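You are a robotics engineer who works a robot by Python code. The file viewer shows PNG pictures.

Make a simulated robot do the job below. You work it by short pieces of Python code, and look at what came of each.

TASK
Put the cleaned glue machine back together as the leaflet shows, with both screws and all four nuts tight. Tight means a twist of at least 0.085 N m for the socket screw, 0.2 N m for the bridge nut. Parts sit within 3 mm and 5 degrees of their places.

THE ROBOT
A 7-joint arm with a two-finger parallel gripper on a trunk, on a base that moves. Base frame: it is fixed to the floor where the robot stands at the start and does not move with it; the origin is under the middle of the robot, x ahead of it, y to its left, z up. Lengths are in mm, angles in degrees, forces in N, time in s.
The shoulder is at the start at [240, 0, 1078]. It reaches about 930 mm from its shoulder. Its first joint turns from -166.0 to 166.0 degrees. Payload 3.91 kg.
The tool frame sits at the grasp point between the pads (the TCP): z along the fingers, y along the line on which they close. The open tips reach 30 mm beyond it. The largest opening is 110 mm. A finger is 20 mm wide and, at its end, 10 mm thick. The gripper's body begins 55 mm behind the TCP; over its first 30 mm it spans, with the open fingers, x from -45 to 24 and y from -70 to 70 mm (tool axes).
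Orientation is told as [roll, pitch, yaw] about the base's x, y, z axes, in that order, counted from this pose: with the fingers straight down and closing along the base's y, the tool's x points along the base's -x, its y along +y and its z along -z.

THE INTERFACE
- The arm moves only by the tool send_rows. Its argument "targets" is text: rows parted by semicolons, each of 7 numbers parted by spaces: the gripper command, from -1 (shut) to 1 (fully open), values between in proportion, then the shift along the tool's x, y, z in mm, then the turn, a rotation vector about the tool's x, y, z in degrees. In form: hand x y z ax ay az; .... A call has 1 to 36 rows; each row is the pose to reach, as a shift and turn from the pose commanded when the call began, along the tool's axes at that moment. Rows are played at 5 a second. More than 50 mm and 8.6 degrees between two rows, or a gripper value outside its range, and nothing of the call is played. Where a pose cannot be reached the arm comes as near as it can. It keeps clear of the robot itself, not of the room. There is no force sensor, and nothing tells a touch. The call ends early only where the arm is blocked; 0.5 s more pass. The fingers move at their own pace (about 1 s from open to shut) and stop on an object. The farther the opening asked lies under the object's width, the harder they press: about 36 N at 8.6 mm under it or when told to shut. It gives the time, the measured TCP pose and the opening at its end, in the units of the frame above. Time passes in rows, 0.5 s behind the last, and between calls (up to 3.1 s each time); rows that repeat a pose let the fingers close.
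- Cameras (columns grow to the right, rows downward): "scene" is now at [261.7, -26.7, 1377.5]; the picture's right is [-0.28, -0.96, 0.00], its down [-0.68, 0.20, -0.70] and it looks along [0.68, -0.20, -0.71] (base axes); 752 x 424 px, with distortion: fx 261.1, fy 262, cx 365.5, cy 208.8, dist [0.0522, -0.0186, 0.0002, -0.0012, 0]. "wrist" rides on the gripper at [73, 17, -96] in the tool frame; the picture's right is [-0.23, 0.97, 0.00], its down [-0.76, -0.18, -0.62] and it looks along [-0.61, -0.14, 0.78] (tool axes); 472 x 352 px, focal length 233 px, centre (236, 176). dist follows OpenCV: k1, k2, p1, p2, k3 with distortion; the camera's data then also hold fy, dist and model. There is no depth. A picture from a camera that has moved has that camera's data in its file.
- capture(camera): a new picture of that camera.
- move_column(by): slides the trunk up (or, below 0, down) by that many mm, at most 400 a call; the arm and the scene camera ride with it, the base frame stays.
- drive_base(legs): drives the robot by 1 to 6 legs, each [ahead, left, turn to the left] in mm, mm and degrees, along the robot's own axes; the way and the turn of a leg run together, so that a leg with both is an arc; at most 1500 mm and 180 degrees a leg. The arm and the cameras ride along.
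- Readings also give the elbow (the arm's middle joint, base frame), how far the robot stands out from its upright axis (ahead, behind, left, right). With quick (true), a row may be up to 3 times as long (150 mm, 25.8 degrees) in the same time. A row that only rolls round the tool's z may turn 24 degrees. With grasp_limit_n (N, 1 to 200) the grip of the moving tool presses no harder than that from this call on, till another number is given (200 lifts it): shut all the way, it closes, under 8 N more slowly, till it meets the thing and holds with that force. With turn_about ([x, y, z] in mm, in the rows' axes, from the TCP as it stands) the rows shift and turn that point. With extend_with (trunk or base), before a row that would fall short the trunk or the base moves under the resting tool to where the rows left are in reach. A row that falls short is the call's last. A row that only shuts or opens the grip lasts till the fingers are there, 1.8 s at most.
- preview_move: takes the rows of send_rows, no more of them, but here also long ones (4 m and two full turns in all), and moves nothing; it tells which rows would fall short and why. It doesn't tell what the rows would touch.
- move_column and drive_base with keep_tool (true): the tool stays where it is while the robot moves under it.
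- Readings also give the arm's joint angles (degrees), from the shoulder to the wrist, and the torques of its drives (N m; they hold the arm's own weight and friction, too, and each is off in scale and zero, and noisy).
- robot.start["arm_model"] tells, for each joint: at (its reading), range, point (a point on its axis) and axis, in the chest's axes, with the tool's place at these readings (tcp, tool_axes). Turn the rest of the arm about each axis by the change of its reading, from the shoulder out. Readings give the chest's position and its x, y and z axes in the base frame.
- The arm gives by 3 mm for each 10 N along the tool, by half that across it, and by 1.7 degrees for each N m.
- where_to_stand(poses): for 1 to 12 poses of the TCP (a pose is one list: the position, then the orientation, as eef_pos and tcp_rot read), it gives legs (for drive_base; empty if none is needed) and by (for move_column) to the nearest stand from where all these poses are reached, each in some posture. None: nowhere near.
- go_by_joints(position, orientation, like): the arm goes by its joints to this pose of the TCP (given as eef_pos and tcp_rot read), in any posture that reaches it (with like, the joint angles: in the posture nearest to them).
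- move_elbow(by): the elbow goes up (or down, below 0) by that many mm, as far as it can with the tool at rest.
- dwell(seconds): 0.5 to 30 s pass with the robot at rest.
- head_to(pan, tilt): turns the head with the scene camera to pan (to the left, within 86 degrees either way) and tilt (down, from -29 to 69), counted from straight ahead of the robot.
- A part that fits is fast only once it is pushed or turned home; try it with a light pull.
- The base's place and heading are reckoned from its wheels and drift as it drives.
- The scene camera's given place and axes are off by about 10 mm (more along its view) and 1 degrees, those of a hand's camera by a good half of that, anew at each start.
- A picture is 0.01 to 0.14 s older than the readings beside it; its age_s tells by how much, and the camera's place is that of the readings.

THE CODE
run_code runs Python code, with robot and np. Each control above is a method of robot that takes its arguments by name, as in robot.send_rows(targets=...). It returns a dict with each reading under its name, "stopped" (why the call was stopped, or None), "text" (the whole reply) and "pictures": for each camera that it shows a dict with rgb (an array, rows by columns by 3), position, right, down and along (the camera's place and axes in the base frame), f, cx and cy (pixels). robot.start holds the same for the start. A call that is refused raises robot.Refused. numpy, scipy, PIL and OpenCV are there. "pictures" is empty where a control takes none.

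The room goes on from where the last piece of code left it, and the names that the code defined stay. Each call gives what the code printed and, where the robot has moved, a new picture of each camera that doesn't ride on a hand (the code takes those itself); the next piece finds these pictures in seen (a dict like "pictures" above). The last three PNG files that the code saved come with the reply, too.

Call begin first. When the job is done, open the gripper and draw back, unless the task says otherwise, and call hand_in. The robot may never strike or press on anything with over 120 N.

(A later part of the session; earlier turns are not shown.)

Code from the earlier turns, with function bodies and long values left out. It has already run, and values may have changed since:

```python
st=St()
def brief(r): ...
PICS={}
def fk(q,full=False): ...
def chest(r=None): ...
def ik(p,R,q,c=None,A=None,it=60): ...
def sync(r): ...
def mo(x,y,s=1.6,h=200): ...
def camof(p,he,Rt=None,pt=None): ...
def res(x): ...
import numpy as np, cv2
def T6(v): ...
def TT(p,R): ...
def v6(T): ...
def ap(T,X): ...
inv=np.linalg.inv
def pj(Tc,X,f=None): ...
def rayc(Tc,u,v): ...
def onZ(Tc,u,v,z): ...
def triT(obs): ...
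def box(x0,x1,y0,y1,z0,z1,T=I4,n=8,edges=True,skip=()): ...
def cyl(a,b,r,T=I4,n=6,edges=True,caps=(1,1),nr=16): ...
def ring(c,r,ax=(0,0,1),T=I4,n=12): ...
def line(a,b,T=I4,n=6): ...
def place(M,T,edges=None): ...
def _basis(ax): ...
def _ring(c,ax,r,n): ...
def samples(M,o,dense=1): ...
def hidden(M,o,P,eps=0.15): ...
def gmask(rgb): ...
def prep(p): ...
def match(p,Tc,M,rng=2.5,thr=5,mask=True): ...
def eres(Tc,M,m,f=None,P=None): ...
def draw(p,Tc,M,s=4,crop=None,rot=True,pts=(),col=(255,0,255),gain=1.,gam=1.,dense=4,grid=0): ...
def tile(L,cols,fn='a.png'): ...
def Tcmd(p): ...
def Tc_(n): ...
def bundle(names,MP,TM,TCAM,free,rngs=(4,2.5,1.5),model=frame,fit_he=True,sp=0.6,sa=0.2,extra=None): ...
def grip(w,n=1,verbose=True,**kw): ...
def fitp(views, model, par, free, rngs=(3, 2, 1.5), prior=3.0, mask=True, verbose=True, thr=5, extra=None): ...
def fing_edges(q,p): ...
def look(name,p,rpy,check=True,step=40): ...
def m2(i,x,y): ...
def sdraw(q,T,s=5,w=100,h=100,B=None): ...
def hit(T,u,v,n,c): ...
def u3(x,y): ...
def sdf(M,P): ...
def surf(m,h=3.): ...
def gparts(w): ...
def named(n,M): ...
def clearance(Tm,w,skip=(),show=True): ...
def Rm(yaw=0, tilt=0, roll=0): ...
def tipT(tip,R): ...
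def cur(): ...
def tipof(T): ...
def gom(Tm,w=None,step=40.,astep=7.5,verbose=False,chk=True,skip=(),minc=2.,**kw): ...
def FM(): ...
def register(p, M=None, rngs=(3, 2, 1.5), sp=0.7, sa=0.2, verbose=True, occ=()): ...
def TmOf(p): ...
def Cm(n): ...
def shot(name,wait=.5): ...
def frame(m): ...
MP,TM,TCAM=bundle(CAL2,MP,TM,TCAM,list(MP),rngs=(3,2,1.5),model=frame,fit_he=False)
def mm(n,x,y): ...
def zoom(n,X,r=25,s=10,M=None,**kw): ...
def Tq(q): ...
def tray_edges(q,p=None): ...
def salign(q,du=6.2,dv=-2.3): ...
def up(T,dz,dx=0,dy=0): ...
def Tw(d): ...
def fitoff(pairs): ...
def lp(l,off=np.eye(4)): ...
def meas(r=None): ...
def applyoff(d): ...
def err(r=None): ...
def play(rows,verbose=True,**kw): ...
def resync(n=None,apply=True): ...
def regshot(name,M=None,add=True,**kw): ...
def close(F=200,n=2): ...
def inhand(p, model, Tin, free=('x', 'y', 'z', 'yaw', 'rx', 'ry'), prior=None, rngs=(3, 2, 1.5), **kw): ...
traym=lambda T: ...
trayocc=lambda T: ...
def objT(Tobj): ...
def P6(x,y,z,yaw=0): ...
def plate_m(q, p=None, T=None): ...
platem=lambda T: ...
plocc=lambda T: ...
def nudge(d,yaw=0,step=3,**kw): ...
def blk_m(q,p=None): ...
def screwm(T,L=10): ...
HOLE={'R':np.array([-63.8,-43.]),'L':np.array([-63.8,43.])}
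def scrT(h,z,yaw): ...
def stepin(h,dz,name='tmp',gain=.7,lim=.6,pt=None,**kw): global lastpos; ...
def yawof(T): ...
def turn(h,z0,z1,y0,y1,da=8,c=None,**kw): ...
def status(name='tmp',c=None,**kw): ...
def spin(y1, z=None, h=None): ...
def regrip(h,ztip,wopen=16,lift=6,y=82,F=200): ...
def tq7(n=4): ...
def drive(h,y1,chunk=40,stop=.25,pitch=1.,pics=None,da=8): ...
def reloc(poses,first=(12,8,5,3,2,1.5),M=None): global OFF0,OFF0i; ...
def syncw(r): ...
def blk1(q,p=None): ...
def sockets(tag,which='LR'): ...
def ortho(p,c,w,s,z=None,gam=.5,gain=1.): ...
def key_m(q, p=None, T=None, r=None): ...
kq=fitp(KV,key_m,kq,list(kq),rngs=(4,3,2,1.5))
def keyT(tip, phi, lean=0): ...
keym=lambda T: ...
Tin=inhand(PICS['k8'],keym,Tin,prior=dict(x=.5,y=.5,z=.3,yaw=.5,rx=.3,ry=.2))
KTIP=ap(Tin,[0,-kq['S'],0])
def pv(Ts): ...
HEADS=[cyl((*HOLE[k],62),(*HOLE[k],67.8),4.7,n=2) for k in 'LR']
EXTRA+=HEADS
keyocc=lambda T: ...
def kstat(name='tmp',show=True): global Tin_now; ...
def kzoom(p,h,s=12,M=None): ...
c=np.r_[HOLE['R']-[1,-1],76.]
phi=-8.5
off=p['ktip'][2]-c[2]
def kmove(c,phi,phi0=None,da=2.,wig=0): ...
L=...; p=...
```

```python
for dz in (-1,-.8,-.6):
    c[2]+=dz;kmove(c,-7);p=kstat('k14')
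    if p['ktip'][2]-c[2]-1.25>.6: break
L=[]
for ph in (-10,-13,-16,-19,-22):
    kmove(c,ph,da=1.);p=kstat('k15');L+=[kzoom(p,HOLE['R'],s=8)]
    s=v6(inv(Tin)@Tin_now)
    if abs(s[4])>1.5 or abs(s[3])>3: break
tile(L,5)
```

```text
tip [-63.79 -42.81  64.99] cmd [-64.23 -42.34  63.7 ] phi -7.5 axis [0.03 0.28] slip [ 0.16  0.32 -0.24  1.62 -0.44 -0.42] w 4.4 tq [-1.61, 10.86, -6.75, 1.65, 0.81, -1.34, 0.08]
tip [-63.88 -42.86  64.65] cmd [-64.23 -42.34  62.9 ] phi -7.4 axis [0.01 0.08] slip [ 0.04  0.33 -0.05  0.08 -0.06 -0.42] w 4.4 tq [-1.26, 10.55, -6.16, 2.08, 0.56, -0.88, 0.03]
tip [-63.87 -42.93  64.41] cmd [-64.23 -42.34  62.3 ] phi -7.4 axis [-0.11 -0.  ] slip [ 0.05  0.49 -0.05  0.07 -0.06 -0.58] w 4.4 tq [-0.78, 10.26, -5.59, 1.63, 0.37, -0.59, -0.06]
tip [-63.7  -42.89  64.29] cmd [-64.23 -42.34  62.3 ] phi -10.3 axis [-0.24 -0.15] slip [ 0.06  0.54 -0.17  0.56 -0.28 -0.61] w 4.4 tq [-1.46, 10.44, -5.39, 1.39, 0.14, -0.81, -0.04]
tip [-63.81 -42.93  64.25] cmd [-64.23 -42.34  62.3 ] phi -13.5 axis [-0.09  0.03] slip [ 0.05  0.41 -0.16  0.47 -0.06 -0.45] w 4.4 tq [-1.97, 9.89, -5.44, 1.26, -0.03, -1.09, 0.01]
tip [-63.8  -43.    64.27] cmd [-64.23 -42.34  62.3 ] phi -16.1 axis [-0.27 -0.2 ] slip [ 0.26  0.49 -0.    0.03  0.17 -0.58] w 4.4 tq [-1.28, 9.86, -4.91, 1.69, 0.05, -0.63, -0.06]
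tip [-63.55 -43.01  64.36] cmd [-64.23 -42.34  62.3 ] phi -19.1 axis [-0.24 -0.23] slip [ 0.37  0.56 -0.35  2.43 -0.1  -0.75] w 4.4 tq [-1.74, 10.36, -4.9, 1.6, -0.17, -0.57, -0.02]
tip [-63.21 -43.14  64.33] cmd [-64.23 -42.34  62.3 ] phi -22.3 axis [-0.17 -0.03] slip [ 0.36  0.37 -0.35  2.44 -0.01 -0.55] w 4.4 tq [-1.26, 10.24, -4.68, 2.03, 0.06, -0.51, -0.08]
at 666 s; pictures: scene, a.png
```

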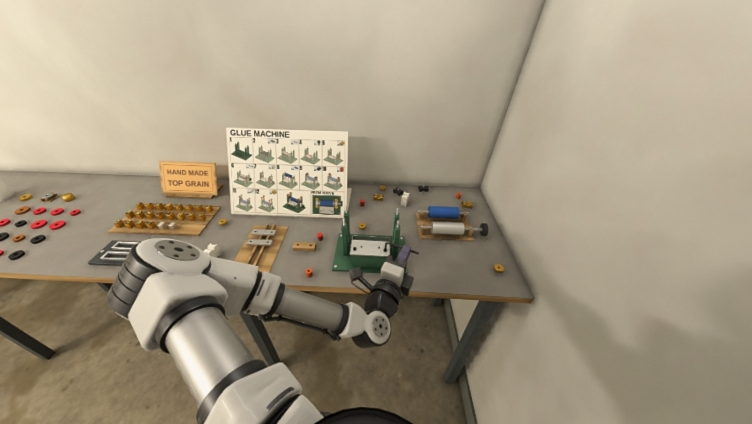

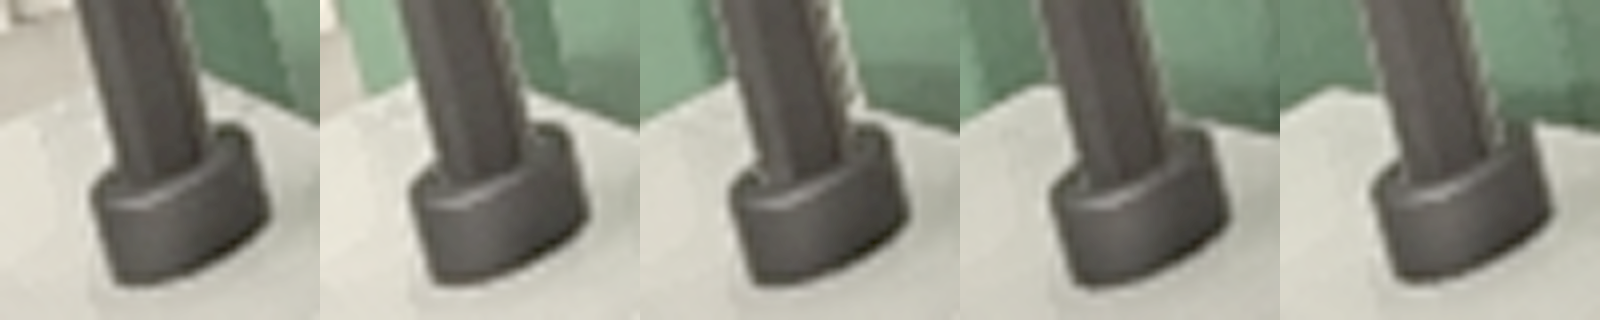

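```python
c[2]+=.4;L=[]
def ktool(p): return draw(p,TCAM,keym(Tin),5,(120,30,240,130),gam=.6,dense=1)
for ph in (-25,-28,-31,-34,-37,-40):
    kmove(c,ph,da=1.);p=kstat('k16');L+=[ktool(p)]
    s=v6(inv(Tin)@Tin_now)
    if abs(s[4])>1.5 or abs(s[3])>5: break
tile(L,3)
```

```text
tip [-63.33 -43.16  64.39] cmd [-64.23 -42.34  62.7 ] phi -25.4 axis [0.01 0.15] slip [ 0.28  0.43 -0.36  2.44 -0.14 -0.58] w 4.4 tq [-1.3, 10.52, -5.3, 2.5, 0.25, -0.57, -0.03]
tip [-63.36 -43.09  64.39] cmd [-64.23 -42.34  62.7 ] phi -28.0 axis [-0.   -0.12] slip [ 0.32  0.33 -0.35  2.36 -0.12 -0.5 ] w 4.4 tq [-0.93, 9.97, -6.25, 2.55, 0.53, -0.7, 0.0]
tip [-63.32 -43.23  64.35] cmd [-64.23 -42.34  62.7 ] phi -31.2 axis [-0.09  0.02] slip [ 0.3   0.5  -0.38  2.51 -0.11 -0.63] w 4.4 tq [-0.64, 10.22, -5.66, 3.39, 0.39, -0.26, -0.1]
tip [-63.07 -43.37  64.31] cmd [-64.23 -42.34  62.7 ] phi -34.1 axis [-0.09 -0.18] slip [ 0.28  0.39 -0.43  2.73 -0.07 -0.51] w 4.4 tq [-1.03, 10.37, -5.09, 2.41, 0.32, -0.31, -0.07]
tip [-63.01 -43.5   64.3 ] cmd [-64.23 -42.34  62.7 ] phi -37.6 axis [-0.28 -0.11] slip [ 0.26  0.34 -0.4   2.48 -0.07 -0.44] w 4.4 tq [-1.42, 10.44, -5.48, 2.04, -0.05, -0.53, -0.05]
tip [-63.16 -43.45  64.28] cmd [-64.23 -42.34  62.7 ] phi -40.2 axis [-0.38 -0.1 ] slip [ 0.27  0.24 -0.34  2.   -0.09 -0.33] w 4.4 tq [-1.32, 10.0, -5.54, 2.0, -0.08, -0.6, 0.01]
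at 675 s; pictures: scene, a.png
```

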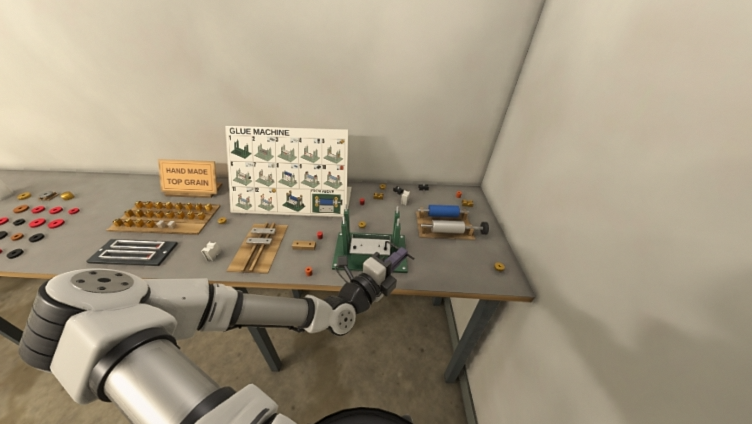

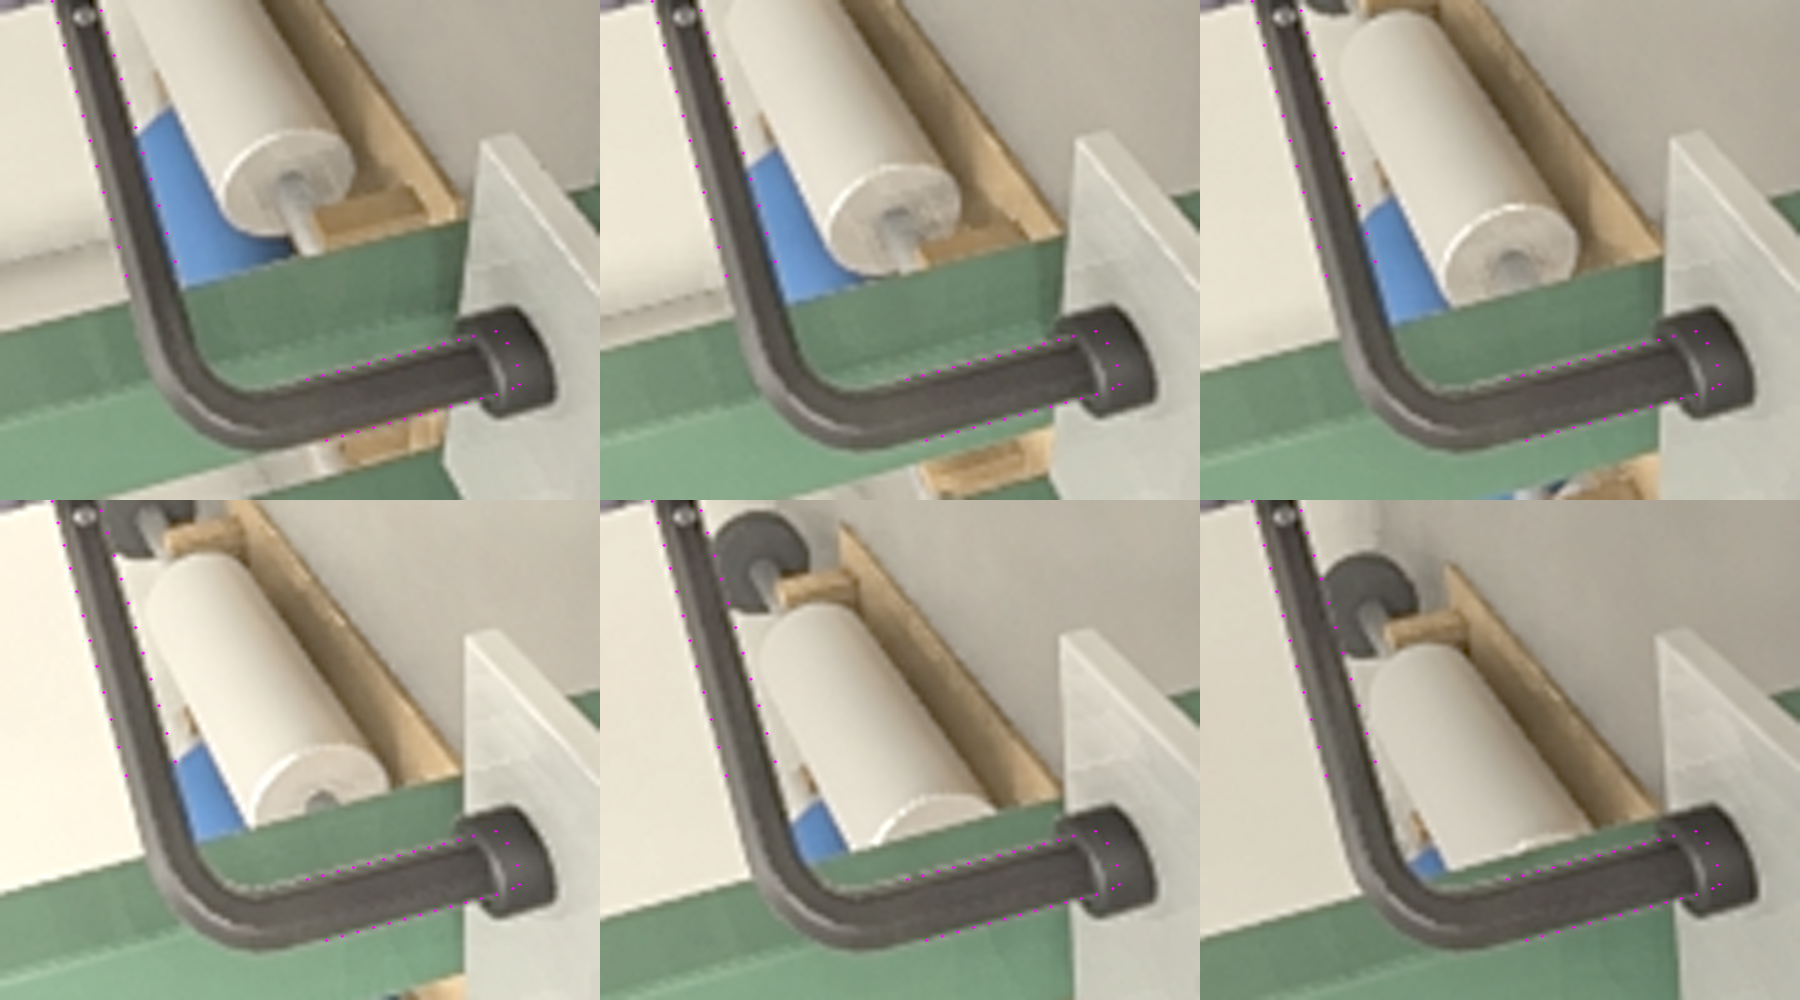

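```python
print(pv([objT(keyT(c,ph)) for ph in (-50,-60,-70)]),brief(st.last),clearance(objT(keyT(c,-70)),5,show=False)[:3]);L=[]
for ph in (-44,-48,-52,-56,-60,-64):
    kmove(c,ph,da=1.);p=kstat('k17');L+=[ktool(p)]
    s=v6(inv(Tin)@Tin_now)
    if abs(s[4])>1.5 or abs(s[3])>5: break
tile(L,3);print(brief(st.last))
```

```text
every row is in reach t=675 pos=[667.8, -177.9, 906.7] rot=[90.1, 0.5, -134.7] open=4.4 J=[-64.1, 99.1, 131.6, 132.4, 71.8, -44.6, -57.0] stopped=None [(35.5, 'fR', 'plate'), (37.0, 'cam', 'frame'), (44.7, 'body', 'table')]
WARN tip [-104.09  -87.13   94.84] err [ 1.   -1.21  0.77 -0.16 -0.7   0.24] open 4.4 J [-64.9, 99.8, 131.7, 130.6, 80.0, -42.5, -64.8]
tip [-62.58 -44.28  64.08] cmd [-64.23 -42.34  62.7 ] phi -44.0 axis [-0.56  0.08] slip [ 0.42  0.38 -0.34  2.28 -0.16 -0.51] w 4.4 tq [-1.6, 10.57, -6.2, 2.76, 0.22, -0.74, -0.06]
tip [-62.84 -44.23  64.16] cmd [-64.23 -42.34  62.7 ] phi -48.0 axis [-0.46 -0.03] slip [ 0.43  0.43 -0.33  2.01 -0.21 -0.57] w 4.4 tq [-1.37, 10.92, -5.47, 1.6, 0.11, -0.73, -0.11]
tip [-63.08 -44.15  64.11] cmd [-64.23 -42.34  62.7 ] phi -52.2 axis [-0.26 -0.09] slip [ 0.29  0.37 -0.24  1.38 -0.1  -0.43] w 4.4 tq [-0.81, 11.23, -5.26, 1.05, 0.01, -0.56, -0.08]
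tip [-63.16 -44.01  64.18] cmd [-64.23 -42.34  62.7 ] phi -56.0 axis [-0.23 -0.07] slip [ 0.2   0.32 -0.15  0.99 -0.11 -0.35] w 4.4 tq [-1.76, 11.36, -5.45, 1.13, 0.01, -0.63, -0.04]
tip [-63.12 -44.19  64.27] cmd [-64.23 -42.34  62.7 ] phi -60.2 axis [-0.37 -0.03] slip [ 0.29  0.26 -0.21  1.81 -0.15 -0.34] w 4.4 tq [-1.54, 11.63, -5.5, 0.56, -0.34, -0.6, -0.06]
tip [-63.2  -44.38  64.19] cmd [-64.23 -42.34  62.7 ] phi -63.8 axis [-0.12  0.07] slip [ 0.28  0.28 -0.21  1.86 -0.15 -0.37] w 4.4 tq [-1.48, 11.86, -5.93, 0.48, -0.08, -1.04, -0.05]
t=685 pos=[663.6, -152.0, 906.5] rot=[90.3, 0.1, -158.5] open=4.4 J=[-64.8, 103.1, 131.7, 118.9, 121.7, -45.2, -106.5] stopped=None
at 685 s; pictures: scene, a.png
```

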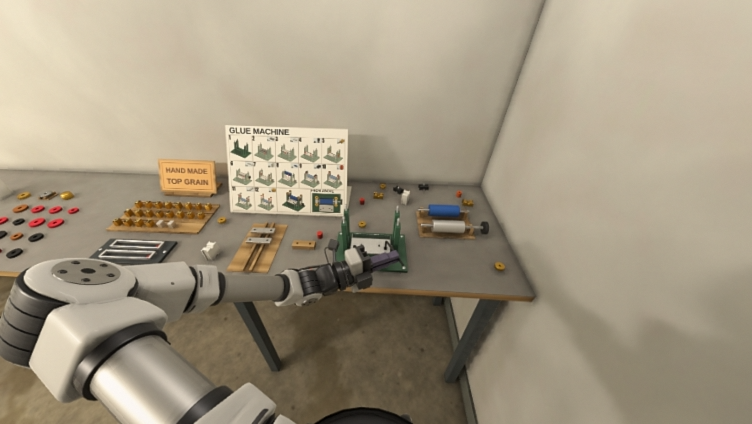

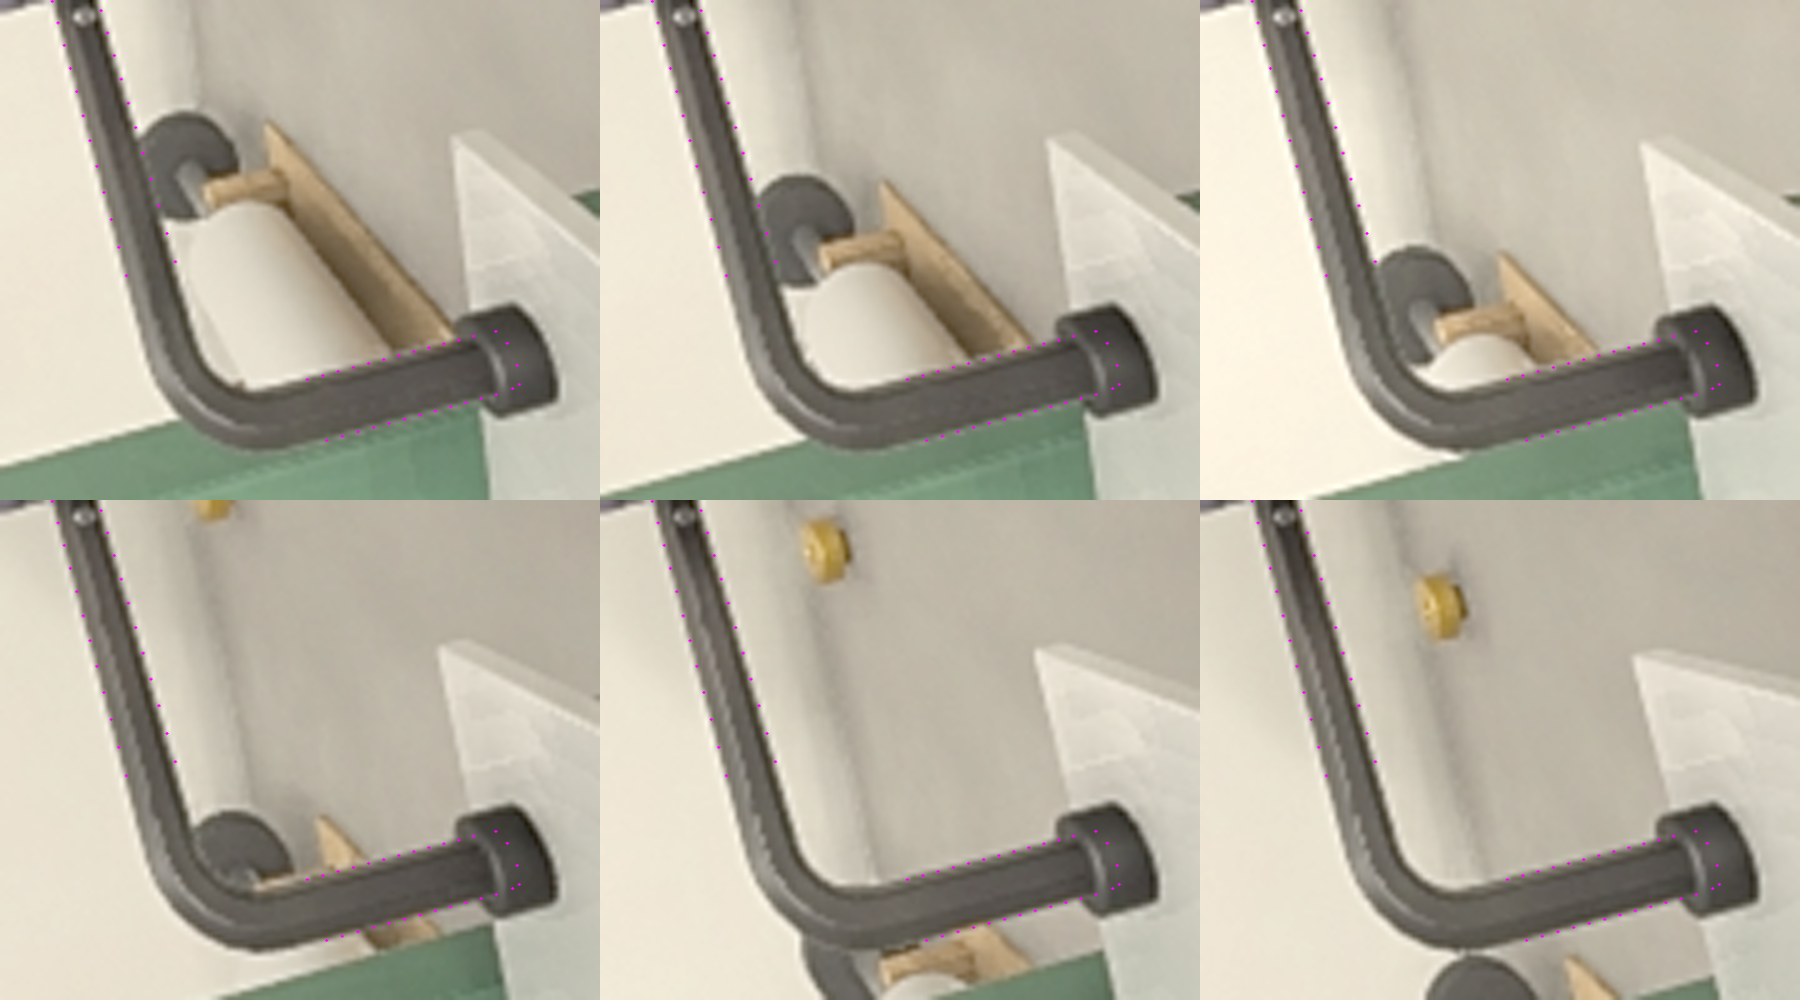

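```python
def krec(c,phis,n=2):
    out=[]
    for ph in phis:
        r=kmove(c,ph,da=1.);tq=[r['joint torques']];p=kstat('tmp',False);tq.append(st.last['joint torques']);K=p['Tm']@Tin;nn=-K[:3,2]
        out.append(dict(ph=ph,tq=np.array(tq),lag=np.degrees(np.arctan2(nn[1],nn[0]))-ph,d=p['ktip']-c,r=st.last,slip=v6(inv(Tin)@Tin_now)))
    return out
phis=np.arange(-64.5,-69.1,-.5)
A=krec(c,phis)
kmove(c,-67.5,da=.5);B=krec(c,[-67.2,-66.9,-67.2,-66.9,-67.2,-66.9])
c2=c+[0,0,2];kmove(c2,-67);p=kstat();c2=c+[0,0,4];kmove(c2,-67);p=kstat();c2=c+[0,0,7];kmove(c2,-67);p=kstat('k18')
kmove(c2,-64);C=krec(c2,phis)
def wrench(r,dtq,pt):
    cc,Ac=chest(r);p_,R_,ps,ax=fk(r['joint angles'],True);ps=cc+ps@Ac.T;ax=ax@Ac.T;pt=cc+Ac@(p_+R_@pt)
    J=np.hstack([np.cross(ax,(pt-ps)/1000),ax]);s=np.array([.2,.2,.2,.15,.05,.05,.04]);W=J/s[:,None];Cv=inv(W.T@W)
    return Cv@W.T@(dtq/s),np.sqrt(np.diag(Cv))
def show(A,C):
    ph=np.array([a['ph'] for a in C]);Y=np.array([a['tq'].mean(0) for a in C]);cf=np.polyfit(ph,Y,1);o=[]
    for a in A:
        w,sd=wrench(a['r'],a['tq'].mean(0)-(cf[0]*a['ph']+cf[1]),KTIP);o.append(w);print(a['ph'],w,'lag %.2f'%a['lag'],a['d'],a['slip'][3:])
    print('mean',np.mean(o,0),'sd1',sd,'lag',np.mean([a['lag'] for a in A]))
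show(A,C);show(B,C);show(C,C)
```

```text
WARN tip [-118.86  -67.04   94.84] err [ 1.11 -1.14  0.29 -0.19 -0.55  0.44] open 4.4 J [-62.6, 104.7, 133.5, 116.1, 125.5, -49.6, -110.6]
WARN tip [-118.51  -67.8    94.84] err [-0.27 -0.74  0.99 -0.19 -0.56 -0.26] open 4.4 J [-64.5, 102.9, 131.4, 116.2, 128.4, -47.5, -112.6]
tip [-63.49 -43.8   64.54] cmd [-64.23 -42.34  64.7 ] phi -67.0 axis [ 0.06 -0.12] slip [ 0.23  0.14 -0.2   1.68 -0.13 -0.24] w 4.4 tq [-1.25, 11.05, -7.86, 1.51, -0.03, -1.77, 0.09]
WARN tip [-118.42  -67.99   98.84] err [ 1.42 -0.24 -2.77  0.    0.28 -0.06] open 4.4 J [-64.7, 103.2, 131.1, 116.8, 127.6, -46.7, -112.7]
tip [-63.57 -43.23  64.9 ] cmd [-64.23 -42.34  66.7 ] phi -67.0 axis [ 0.39 -0.2 ] slip [ 0.18 -0.12 -0.15  1.28  0.01 -0.04] w 4.4 tq [-1.11, 12.15, -9.36, 1.39, -0.21, -3.06, 0.1]
WARN tip [-118.42  -67.99  101.84] err [ 1.21 -0.22 -3.38  0.17  0.9   0.14] open 4.4 J [-65.1, 102.9, 130.7, 116.9, 128.4, -45.8, -113.8]
tip [-64.93 -44.34  70.04] cmd [-64.23 -42.34  69.7 ] phi -66.8 axis [-0.66 -0.24] slip [ 0.19 -0.58 -0.14  1.34  0.04  0.35] w 4.4 tq [-1.13, 12.36, -11.96, 1.91, -0.28, -3.99, 0.25]
-64.5 [-3.01  3.87 -3.56 -0.01 -0.14 -0.35] lag 0.09 [ 1.03 -2.23  1.4 ] [ 1.71 -0.14 -0.38]
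-65.0 [-3.12  4.34 -4.86 -0.13 -0.21 -0.59] lag 0.03 [ 0.93 -2.16  1.27] [ 1.71 -0.14 -0.48]
-65.5 [-2.97  3.56 -4.65 -0.36 -0.32 -0.53] lag -0.05 [ 0.82 -2.06  1.23] [ 1.27 -0.04 -0.48]
-66.0 [-3.18  4.51 -4.21 -0.27 -0.33 -0.44] lag 0.01 [ 0.79 -1.94  1.36] [ 1.82 -0.13 -0.47]
-66.5 [-1.66  4.   -4.76 -0.55 -0.42 -0.82] lag 0.08 [ 0.74 -1.79  1.44] [ 1.75 -0.13 -0.44]
-67.0 [-2.66  3.83 -4.09 -0.09 -0.21 -0.69] lag 0.10 [ 0.77 -1.77  1.52] [ 1.76 -0.14 -0.43]
-67.5 [-1.96  3.11 -4.94 -0.11 -0.16 -0.88] lag 0.16 [ 0.68 -1.84  1.37] [ 1.84 -0.14 -0.53]
-68.0 [-3.26  2.59 -4.51  0.09 -0.15 -0.3 ] lag 0.30 [ 0.65 -1.77  1.34] [ 1.88 -0.11 -0.57]
-68.5 [-1.11  3.03 -4.92 -0.18 -0.2  -0.83] lag 0.22 [ 0.64 -1.72  1.37] [ 1.26 -0.03 -0.52]
-69.0 [-1.64  2.99 -5.38 -0.25 -0.28 -0.67] lag -0.00 [ 0.76 -2.01  1.39] [ 1.79 -0.17 -0.45]
mean [-2.46  3.58 -4.59 -0.19 -0.24 -0.61] sd1 [0.58 0.39 0.59 0.13 0.08 0.15] lag 0.09263382159465153
-67.2 [-2.02  0.2  -3.04  0.34 -0.07  0.3 ] lag -0.27 [ 0.53 -1.24  1.55] [ 0.49  0.12 -0.36]
-66.9 [-2.39  0.19 -2.7   0.36 -0.04  0.32] lag 0.15 [ 0.65 -1.54  1.52] [ 1.32 -0.01 -0.39]
-67.2 [-2.6   0.83 -3.23 -0.23 -0.21 -0.46] lag 0.08 [ 0.69 -1.73  1.49] [ 1.76 -0.13 -0.45]
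-66.9 [-3.62  1.41 -2.48 -0.07 -0.18 -0.35] lag -0.15 [ 0.72 -1.82  1.47] [ 1.87 -0.15 -0.44]
-67.2 [-4.22  0.75 -2.18  0.06 -0.14 -0.12] lag 0.07 [ 0.72 -1.78  1.49] [ 1.76 -0.15 -0.42]
-66.9 [-4.87  1.05 -1.22  0.26 -0.04  0.02] lag -0.15 [ 0.74 -1.86  1.45] [ 1.76 -0.16 -0.41]
mean [-3.29  0.74 -2.48  0.12 -0.11 -0.05] sd1 [0.58 0.4  0.58 0.13 0.09 0.16] lag -0.042930288299660425
-64.5 [-0.83  0.04  1.02  0.2   0.1   0.2 ] lag 0.03 [-0.29 -1.05  0.7 ] [ 0.54  0.21 -0.22]
-65.0 [-0.31 -0.15 -0.25 -0.03 -0.02  0.06] lag 0.01 [-0.07 -0.57  0.55] [ 0.54  0.23 -0.23]
-65.5 [ 0.91  0.07 -0.47 -0.11 -0.05 -0.21] lag -0.00 [ 0.09 -0.88  0.58] [ 0.61  0.23 -0.25]
-66.0 [ 0.77 -0.12 -0.58 -0.1  -0.04 -0.19] lag 0.00 [-0.57 -0.69  0.35] [ 0.94  0.17 -0.26]
-66.5 [ 0.37  0.1  -0.37 -0.06 -0.03 -0.15] lag 0.00 [-0.36 -1.    0.31] [ 0.65  0.23 -0.26]
-67.0 [-0.39 -0.05 -0.07 -0.04 -0.03  0.13] lag 0.02 [-0.2  -0.66  0.58] [ 0.52  0.27 -0.26]
-67.5 [-0.44  0.08  0.56  0.12  0.05  0.18] lag -0.00 [-0.03 -1.11  0.55] [ 0.67  0.3  -0.24]
-68.0 [-0.18  0.41  0.18  0.01 -0.01  0.04] lag -0.02 [ 0.08 -1.27  0.63] [ 0.51  0.28 -0.27]
-68.5 [ 0.43 -0.17 -0.29 -0.08 -0.03 -0.11] lag -0.02 [-0.66 -0.93  0.42] [ 0.69  0.23 -0.29]
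-69.0 [-0.33 -0.22  0.27  0.1   0.05  0.05] lag -0.03 [-0.45 -1.29  0.39] [ 0.71  0.23 -0.29]
mean [-0.  0. -0. -0. -0. -0.] sd1 [0.59 0.39 0.58 0.13 0.08 0.16] lag -0.002409199870157863
at 713 s; pictures: scene
```

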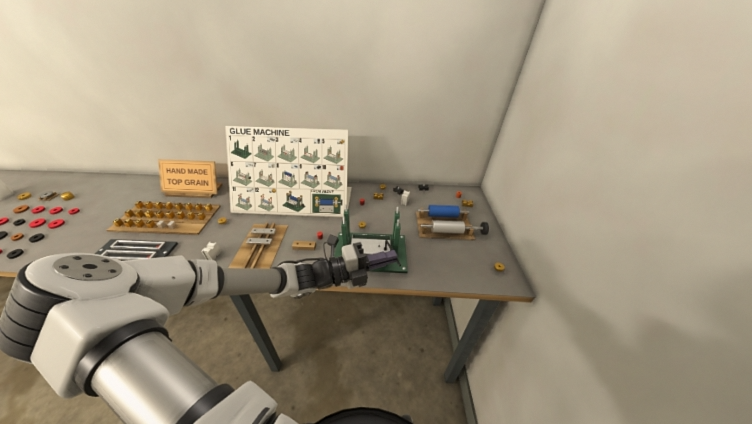

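```python
for nm,X in (('A',A),('B',B),('C',C)):
    print(nm)
    for a in X: print(a['ph'],a['tq'][0],a['tq'][1],a['r']['joint angles'])
p=kstat('k19')
tile([ktool(PICS['k18']),ktool(p),kzoom(p,HOLE['R'])],3)
```

```text
A
-64.5 [-1.67 11.41 -5.42  0.39 -0.06 -0.7  -0.03] [-1.56 11.77 -5.69  0.46 -0.1  -0.87 -0.12] [-64.5, 103.2, 132.0, 118.4, 122.4, -46.0, -106.9]
-65.0 [-1.75 11.63 -4.73  0.55  0.06 -0.6  -0.11] [-1.27 11.45 -4.93  0.27  0.06 -0.77 -0.14] [-64.1, 103.6, 132.3, 118.0, 123.0, -46.7, -107.7]
-65.5 [-1.12 11.6  -5.65  0.88  0.03 -1.31 -0.02] [-1.16 11.12 -4.74  0.48  0.01 -0.73 -0.16] [-63.8, 103.9, 132.6, 117.6, 123.5, -47.4, -108.4]
-66.0 [-1.62 11.66 -5.21  0.53 -0.11 -1.09 -0.05] [-2.07 11.48 -5.22  0.06  0.04 -0.8  -0.01] [-63.5, 104.1, 132.8, 117.3, 123.9, -47.8, -108.9]
-66.5 [-1.43 11.25 -5.37  0.23 -0.06 -1.14  0.  ] [-1.12 11.57 -5.68  0.21  0.09 -1.23 -0.05] [-63.3, 104.5, 132.9, 117.1, 124.2, -48.2, -109.5]
-67.0 [-1.34 12.   -4.98  0.44  0.14 -0.82 -0.04] [-0.99 11.7  -5.28  0.46  0.13 -0.97 -0.08] [-63.0, 104.5, 133.1, 116.7, 124.8, -48.8, -109.7]
-67.5 [-0.88 11.53 -4.87  0.51  0.23 -0.72 -0.15] [-0.61 11.6  -5.27  0.58  0.23 -0.86 -0.16] [-62.8, 104.6, 133.3, 116.4, 125.2, -49.3, -110.2]
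-68.0 [-0.84 11.59 -4.68  0.75  0.14 -0.69 -0.1 ] [-1.3  11.48 -5.25  0.74  0.08 -0.54 -0.14] [-62.6, 104.8, 133.5, 116.1, 125.6, -49.7, -110.6]
-68.5 [-0.81 11.79 -4.91  0.31  0.08 -0.73 -0.1 ] [-0.82 11.59 -5.46  0.05  0.11 -0.9  -0.11] [-62.3, 105.0, 133.7, 115.6, 126.1, -50.4, -111.3]
-69.0 [-1.03 11.74 -4.97  0.41  0.04 -0.68 -0.08] [-0.86 11.35 -4.86  0.09  0.12 -0.89 -0.11] [-61.9, 105.1, 134.0, 115.1, 126.8, -51.2, -111.8]
B
-67.2 [-0.64 11.57 -6.31  0.47 -0.21 -0.6  -0.02] [-0.92 11.13 -6.48  0.92 -0.19 -0.55 -0.04] [-64.5, 102.9, 131.4, 116.2, 128.3, -47.5, -112.6]
-66.9 [-0.77 11.22 -6.92  0.89 -0.17 -0.67 -0.04] [-1.06 11.15 -6.38  0.81 -0.18 -0.58 -0.04] [-64.9, 102.4, 131.1, 116.7, 127.7, -46.7, -111.7]
-67.2 [-0.38 11.14 -6.49  1.43  0.03 -1.26 -0.09] [-0.07 10.92 -6.55  1.48  0.22 -1.45 -0.09] [-64.7, 102.7, 131.2, 116.6, 127.9, -46.9, -112.1]
-66.9 [-0.37 11.16 -6.58  1.44  0.19 -1.41 -0.06] [-0.78 11.28 -6.45  1.68  0.18 -1.29 -0.05] [-64.7, 102.7, 131.2, 116.6, 127.8, -46.8, -112.1]
-67.2 [-0.54 11.36 -6.24  1.88  0.11 -1.22 -0.05] [-0.2  11.25 -6.62  1.76  0.22 -1.36 -0.05] [-64.7, 102.7, 131.2, 116.6, 127.9, -46.9, -112.1]
-66.9 [-0.54 11.36 -6.49  1.9   0.22 -1.37 -0.07] [-0.89 11.5  -6.81  1.86  0.1  -1.14 -0.03] [-64.7, 102.7, 131.2, 116.6, 127.8, -46.8, -112.1]
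C
-64.5 [-0.47 11.44 -8.85  0.81 -0.42 -1.54  0.05] [-0.71 11.73 -8.58  0.99 -0.48 -1.49  0.07] [-66.9, 101.6, 129.3, 118.9, 126.1, -43.0, -110.3]
-65.0 [-0.07 11.81 -8.26  0.77 -0.39 -1.58  0.  ] [-0.54 11.04 -8.35  0.89 -0.51 -1.44  0.06] [-66.6, 101.9, 129.6, 118.5, 126.6, -43.8, -110.9]
-65.5 [-0.05 11.8  -8.41  0.36 -0.38 -1.59  0.03] [-0.48 11.22 -8.53  0.53 -0.54 -1.5   0.08] [-66.2, 102.2, 129.8, 118.1, 127.0, -44.3, -111.4]
-66.0 [ 0.07 11.81 -8.15  0.44 -0.42 -1.61 -0.01] [-0.32 11.36 -8.43  0.6  -0.51 -1.44  0.09] [-66.0, 102.5, 130.1, 117.9, 127.5, -45.0, -112.0]
-66.5 [-0.18 11.94 -7.92  0.47 -0.39 -1.57  0.04] [-0.45 11.35 -8.61  0.59 -0.52 -1.47  0.06] [-65.7, 102.7, 130.2, 117.5, 127.9, -45.6, -112.5]
-67.0 [-0.73 11.48 -8.25  0.97 -0.53 -1.55  0.03] [-0.45 11.6  -8.36  0.35 -0.55 -1.45  0.05] [-65.4, 103.0, 130.5, 117.1, 128.4, -46.2, -113.1]
-67.5 [-0.97 11.76 -8.44  0.79 -0.52 -1.44  0.06] [-0.65 11.66 -8.55  0.31 -0.6  -1.44  0.04] [-65.1, 103.2, 130.7, 116.7, 128.8, -46.8, -113.6]
-68.0 [-1.   11.84 -8.28  0.48 -0.53 -1.47  0.05] [-0.64 11.69 -8.38  0.33 -0.57 -1.49  0.07] [-64.7, 103.4, 130.8, 116.4, 129.2, -47.3, -114.1]
-68.5 [-0.11 12.13 -8.04  0.34 -0.51 -1.57  0.06] [-0.49 11.42 -8.39  0.6  -0.56 -1.49  0.03] [-64.5, 103.7, 131.1, 116.1, 129.6, -48.0, -114.6]
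-69.0 [-0.25 12.08 -8.03  0.44 -0.47 -1.51  0.06] [-0.49 11.89 -8.18  0.8  -0.6  -1.42  0.  ] [-64.2, 103.8, 131.3, 115.7, 130.0, -48.5, -115.0]
tip [-64.71 -43.69  70.08] cmd [-64.23 -42.34  69.7 ] phi -69.0 axis [ 0.08 -0.23] slip [ 0.07  0.09 -0.09  0.76  0.29 -0.26] w 4.4 tq [-0.33, 11.69, -8.57, 0.06, -0.59, -1.45, 0.07]
at 713 s; pictures: scene, a.png
```

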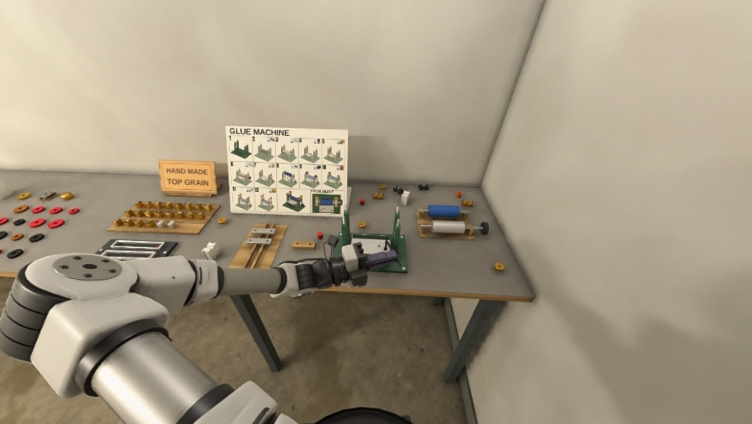

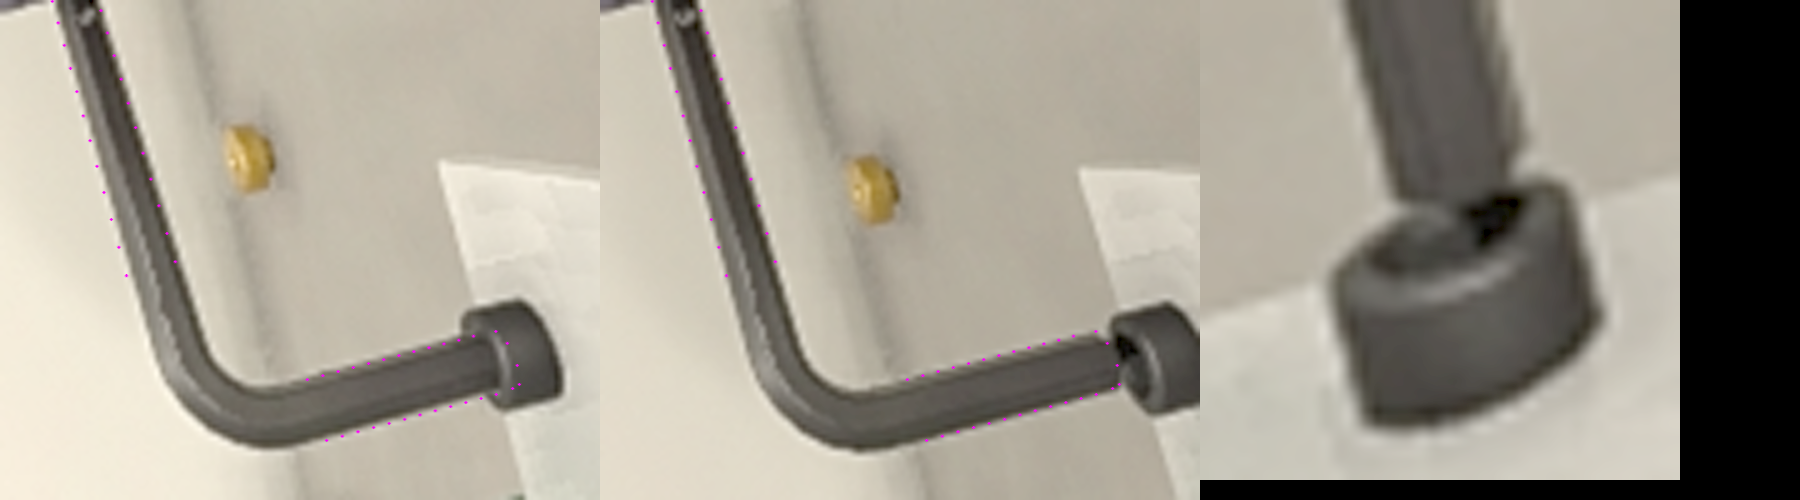

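```python
def kinsert(h,phi,c0=None):
    c=np.r_[h+[-.4,.4],71.5] if c0 is None else c0
    kmove(c+[0,0,6],st.phi);kmove(c+[0,0,6],phi,da=4);kmove(c,phi);p=kstat()
    for i in range(2):
        c[:2]+=(h-p['ktip'][:2])*(.8,.5)[i];c[2]+=(70,68.8)[i]-p['ktip'][2];kmove(c,phi);p=kstat()
    off=p['ktip'][2]-c[2];free=(p['ktip']-c).copy()
    c[2]=66.3-off;kmove(c,phi);p=kstat()
    for dph in (0,2.5,-2.5,5,-5,0,8,-8,None):
        if p['ktip'][2]<66.6: break
        if dph is None: print('NOT IN');return c,free,False
        c[2]=65.7-off;kmove(c,phi+dph,da=1,wig=.35);p=kstat()
    for z in (65,64.3,63.9):
        c[2]=z-off;kmove(c,st.phi,wig=.15);p=kstat()
    return c,free,p['ktip'][2]<65.2
def kout(c,back=2.):
    c=c.copy();kmove(c,st.phi+back,da=.7)
    for i in range(12):
        p=shot('tmp');register(p,sp=2,sa=.5,verbose=False,rngs=(7,4,2.5,1.5),occ=keyocc(cur()@Tin));t=ap(p['Tm'],KTIP);print('out',t,c,st.last['joint torques'])
        if t[2]>68.6: break
        c[2]=min(c[2]+1.2,t[2]+1.2);kmove(c,st.phi+(.7 if i%2 else -.7),wig=.4)
    c[2]+=6;kmove(c,st.phi);return c
c,free,ok=kinsert(HOLE['R'],-7);print(ok,free)
```

```text
tip [-63.77 -43.24  72.29] cmd [-64.1 -42.4  71.5] phi -7.7 axis [0.15 0.2 ] slip [ 0.05  0.21  0.01 -0.02  0.29 -0.37] w 4.4 tq [-0.69, 9.68, -8.59, 4.07, 1.48, -0.26, 0.05]
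tip [-63.81 -43.22  70.09] cmd [-64.05 -42.05  69.21] phi -7.7 axis [0.1  0.24] slip [ 0.12  0.26 -0.09  0.6   0.16 -0.45] w 4.4 tq [-0.28, 9.37, -8.56, 3.98, 1.52, -0.25, 0.06]
tip [-63.81 -43.17  68.64] cmd [-63.99 -41.84  67.91] phi -7.7 axis [0.06 0.28] slip [ 0.13  0.26 -0.1   0.76  0.14 -0.45] w 4.4 tq [-0.45, 9.29, -8.49, 3.92, 1.51, -0.26, 0.09]
tip [-63.91 -42.72  66.86] cmd [-63.99 -41.84  65.57] phi -7.7 axis [-0.06  0.06] slip [ 0.07  0.36 -0.08  0.42  0.12 -0.5 ] w 4.4 tq [-0.38, 9.04, -7.61, 3.71, 0.82, -0.18, -0.02]
tip [-63.9  -42.76  66.8 ] cmd [-63.99 -41.84  64.97] phi -7.7 axis [-0.03  0.07] slip [ 0.07  0.42 -0.07  0.35  0.11 -0.55] w 4.4 tq [-0.51, 8.6, -7.41, 3.72, 0.9, -0.18, -0.03]
tip [-63.97 -42.79  66.58] cmd [-63.99 -41.84  64.97] phi -5.0 axis [-0.16 -0.16] slip [ 0.14  0.62 -0.11  0.69  0.03 -0.76] w 4.4 tq [-0.78, 8.82, -7.17, 3.08, 0.62, -0.28, -0.06]
tip [-64.04 -42.78  66.43] cmd [-63.99 -41.84  64.27] phi -4.9 axis [-0.29 -0.1 ] slip [ 0.13  0.59 -0.09  0.52  0.08 -0.74] w 4.4 tq [-0.92, 8.63, -7.07, 3.26, 0.63, -0.25, -0.04]
WARN tip [ -66.26 -101.75   95.71] err [-1.31  0.26  2.92  0.21 -0.4   0.04] open 4.4 J [-55.1, 73.4, 121.1, 135.7, 36.1, -78.5, -8.1]
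tip [-64.32 -42.86  66.15] cmd [-63.99 -41.84  63.57] phi -5.0 axis [-0.67 -0.2 ] slip [ 0.07  0.63 -0.14  0.76 -0.01 -0.72] w 4.4 tq [-0.79, 8.27, -5.97, 2.91, -0.06, -0.39, -0.12]
WARN tip [ -66.26 -101.75   95.31] err [-1.39  0.05  3.03  0.3  -0.61  0.04] open 4.4 J [-55.0, 73.3, 121.1, 135.6, 36.2, -78.6, -8.0]
tip [-62.78 -43.49  64.04] cmd [-63.99 -41.84  63.17] phi -5.1 axis [-0.46  0.19] slip [ 0.08  0.7  -0.16  0.95 -0.04 -0.78] w 4.4 tq [-0.98, 8.3, -6.16, 2.91, 0.09, -0.37, -0.12]
True [ 0.18 -1.33  0.73]
at 729 s; pictures: scene
```

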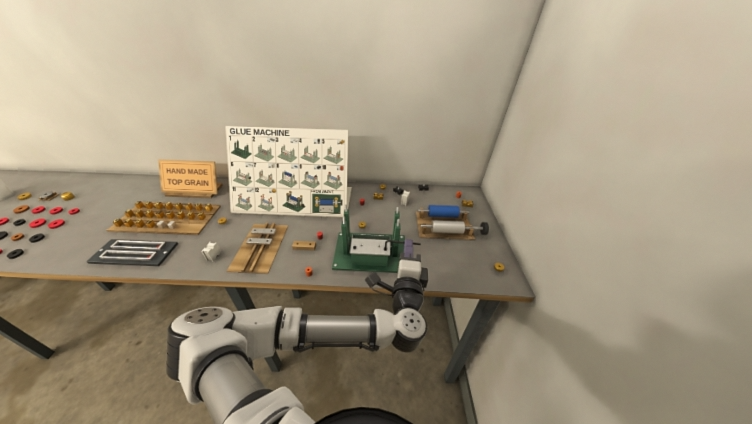

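```python
def register(p,M=None,rngs=(3,2,1.5),sp=0.7,sa=0.2,verbose=True,occ=(),x0=None):
    M=(M or FM())+list(occ);T0=inv(TM)@Tcmd(p);x=np.zeros(6) if x0 is None else x0.copy();pr=np.array([1/sp]*3+[1/sa]*3)
    for rng in rngs:
        m=match(p,T0@T6(x)@TCAM,M,rng)
        f=lambda x:eres(T0@T6(x)@TCAM,M,m)/.45
        for it in range(3):
            r0=f(x);J=np.stack([(f(x+.01*e)-r0)/.01 for e in np.eye(6)],1);w=1/(1+(r0/max(1.2,rng*.8))**2)
            H=J.T@(J*w[:,None])+np.diag(pr**2);x=x-np.linalg.solve(H,J.T@(w*r0)+pr**2*x)
    p['Tm']=T0@T6(x);p['dl']=x;p['score']=float(np.sum(np.exp(-.5*(f(x)*.45/m['w']/.5)**2)*m['w']))
    if verbose: print('reg n',len(r0),'med %.2f'%(np.median(np.abs(r0))*.45 if len(r0) else 0),'dtip',tipof(p['Tm'])-tipof(T0),'drot',T0[:3,:3]@x[3:],'sd',np.sqrt(np.diag(inv(H)))[:3])
    return p['Tm']
def rreg(p,occf=None,dzs=(0,1.5,3,-1.5),sp=2,sa=.4,M=None):
    # several starts along the vertical; keep the best
    T0=inv(TM)@Tcmd(p);best=None
    for dz in dzs:
        x0=np.r_[T0[:3,:3].T@[0,0,dz],0,0,0];register(p,M,sp=sp,sa=sa,verbose=False,x0=x0,rngs=(3,2,1.3),occ=occf(T0@T6(x0)) if occf else ())
        if best is None or p['score']>best[0]: best=(p['score'],p['Tm'],p['dl'])
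    p['score'],p['Tm'],p['dl']=best
def kstat(name='tmp',show=True):
    global Tin_now
    p=shot(name);rreg(p,lambda T:keyocc(T@Tin))
    Tin_now=inhand(p,keym,Tin,prior=dict(x=.5,y=.5,z=.3,yaw=.7,rx=1,ry=.7),verbose=False)
    K=p['Tm']@Tin;n=-K[:3,2];p['ktip']=ap(p['Tm'],KTIP)
    if show: print('tip',p['ktip'],'cmd',ap(cur(),KTIP),'phi %.1f'%np.degrees(np.arctan2(n[1],n[0])),'slip',v6(inv(Tin)@Tin_now)[3:],'sc %.0f'%p['score'],'tq',st.last['joint torques'])
    return p
p=kstat();c[2]=65.1;c[1]-=.3;L=[kzoom(p,HOLE['R'],s=8)]
for ph in (-5,-2,-8,-11,-14):
    kmove(c,ph,da=1,wig=.35);p=kstat();L+=[kzoom(p,HOLE['R'],s=8)]
    if p['ktip'][2]<66.2: break
tile(L,6)
```

```text
tip [-64.03 -42.9   66.42] cmd [-63.99 -41.84  63.17] phi -5.1 slip [ 0.95 -0.04 -0.78] sc 148 tq [-0.84, 8.02, -6.46, 2.97, 0.02, -0.34, -0.1]
tip [-64.3  -42.75  66.56] cmd [-63.99 -42.14  65.1 ] phi -5.5 slip [ 0.38  0.11 -0.56] sc 153 tq [-0.55, 8.97, -7.7, 3.64, 1.14, 0.04, 0.04]
WARN tip [ -63.64 -102.09   97.23] err [-0.12 -0.64  0.01  0.22 -0.59  0.14] open 4.4 J [-53.6, 71.7, 120.0, 135.0, 35.4, -81.8, -6.3]
tip [-64.34 -42.74  66.64] cmd [-63.99 -42.14  65.1 ] phi -2.5 slip [ 0.63  0.03 -0.64] sc 154 tq [-0.76, 8.84, -7.15, 3.5, 0.69, -0.17, -0.06]
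tip [-64.35 -42.85  66.76] cmd [-63.99 -42.14  65.1 ] phi -8.4 slip [ 0.67 -0.   -0.59] sc 151 tq [-0.49, 8.31, -6.91, 3.68, 0.43, -0.14, -0.07]
tip [-64.35 -42.82  66.73] cmd [-63.99 -42.14  65.1 ] phi -11.4 slip [ 0.56 -0.2  -0.31] sc 156 tq [-0.31, 8.78, -6.63, 3.53, 0.55, -0.07, -0.08]
tip [-64.33 -42.87  66.75] cmd [-63.99 -42.14  65.1 ] phi -14.3 slip [ 0.6   0.07 -0.5 ] sc 159 tq [-0.27, 8.61, -7.08, 3.84, 0.82, -0.03, -0.03]
at 738 s; pictures: scene, a.png
```

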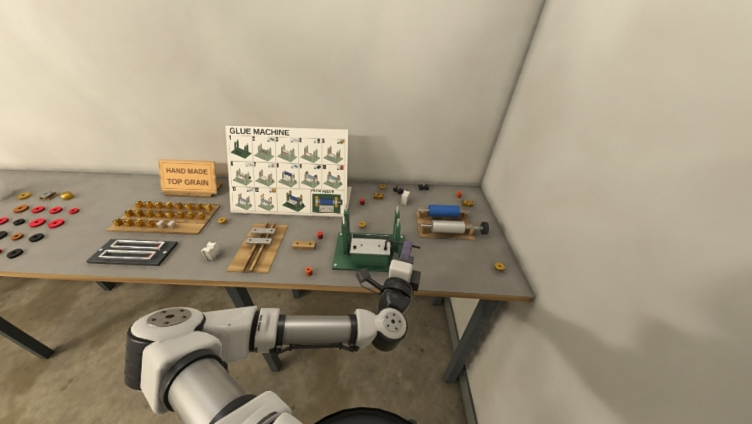

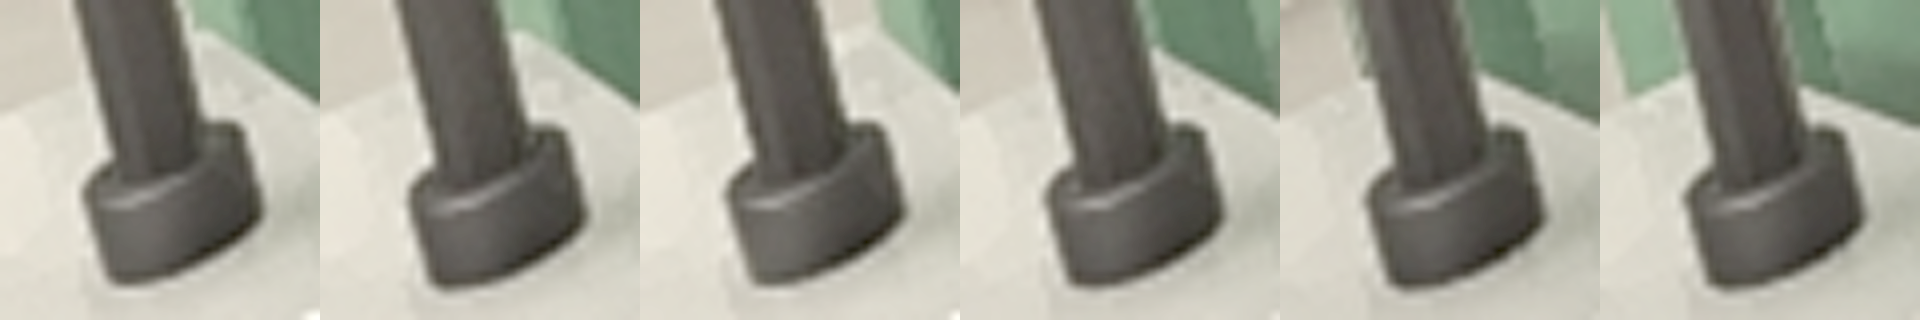

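```python
c[0]-=.3
for ph in (-7,0,4,8,12,16):
    kmove(c,ph,da=1,wig=.2);p=kstat()
    if p['ktip'][2]<66.2: break
else:
  for ph in (-10,-18,-24,-30,-36,-42,-48):
    kmove(c,ph,da=1,wig=.2);p=kstat()
    if p['ktip'][2]<66.2: break
print(brief(st.last));tile([ktool(p)],1)
```

```text
tip [-64.37 -42.9   66.65] cmd [-64.29 -42.14  65.1 ] phi -7.5 slip [ 0.7   0.02 -0.75] sc 152 tq [-0.8, 8.72, -6.77, 3.26, 0.51, -0.03, -0.03]
tip [-64.53 -42.81  66.04] cmd [-64.29 -42.14  65.1 ] phi -0.8 slip [-0.12  0.19 -0.44] sc 156 tq [-0.66, 9.06, -7.77, 3.89, 1.05, -0.18, -0.03]
t=743 pos=[696.7, -212.8, 907.4] rot=[90.1, 0.1, -95.0] open=4.4 J=[-52.7, 70.8, 119.1, 134.7, 34.7, -83.7, -5.4] stopped=None
at 743 s; pictures: scene, a.png
```

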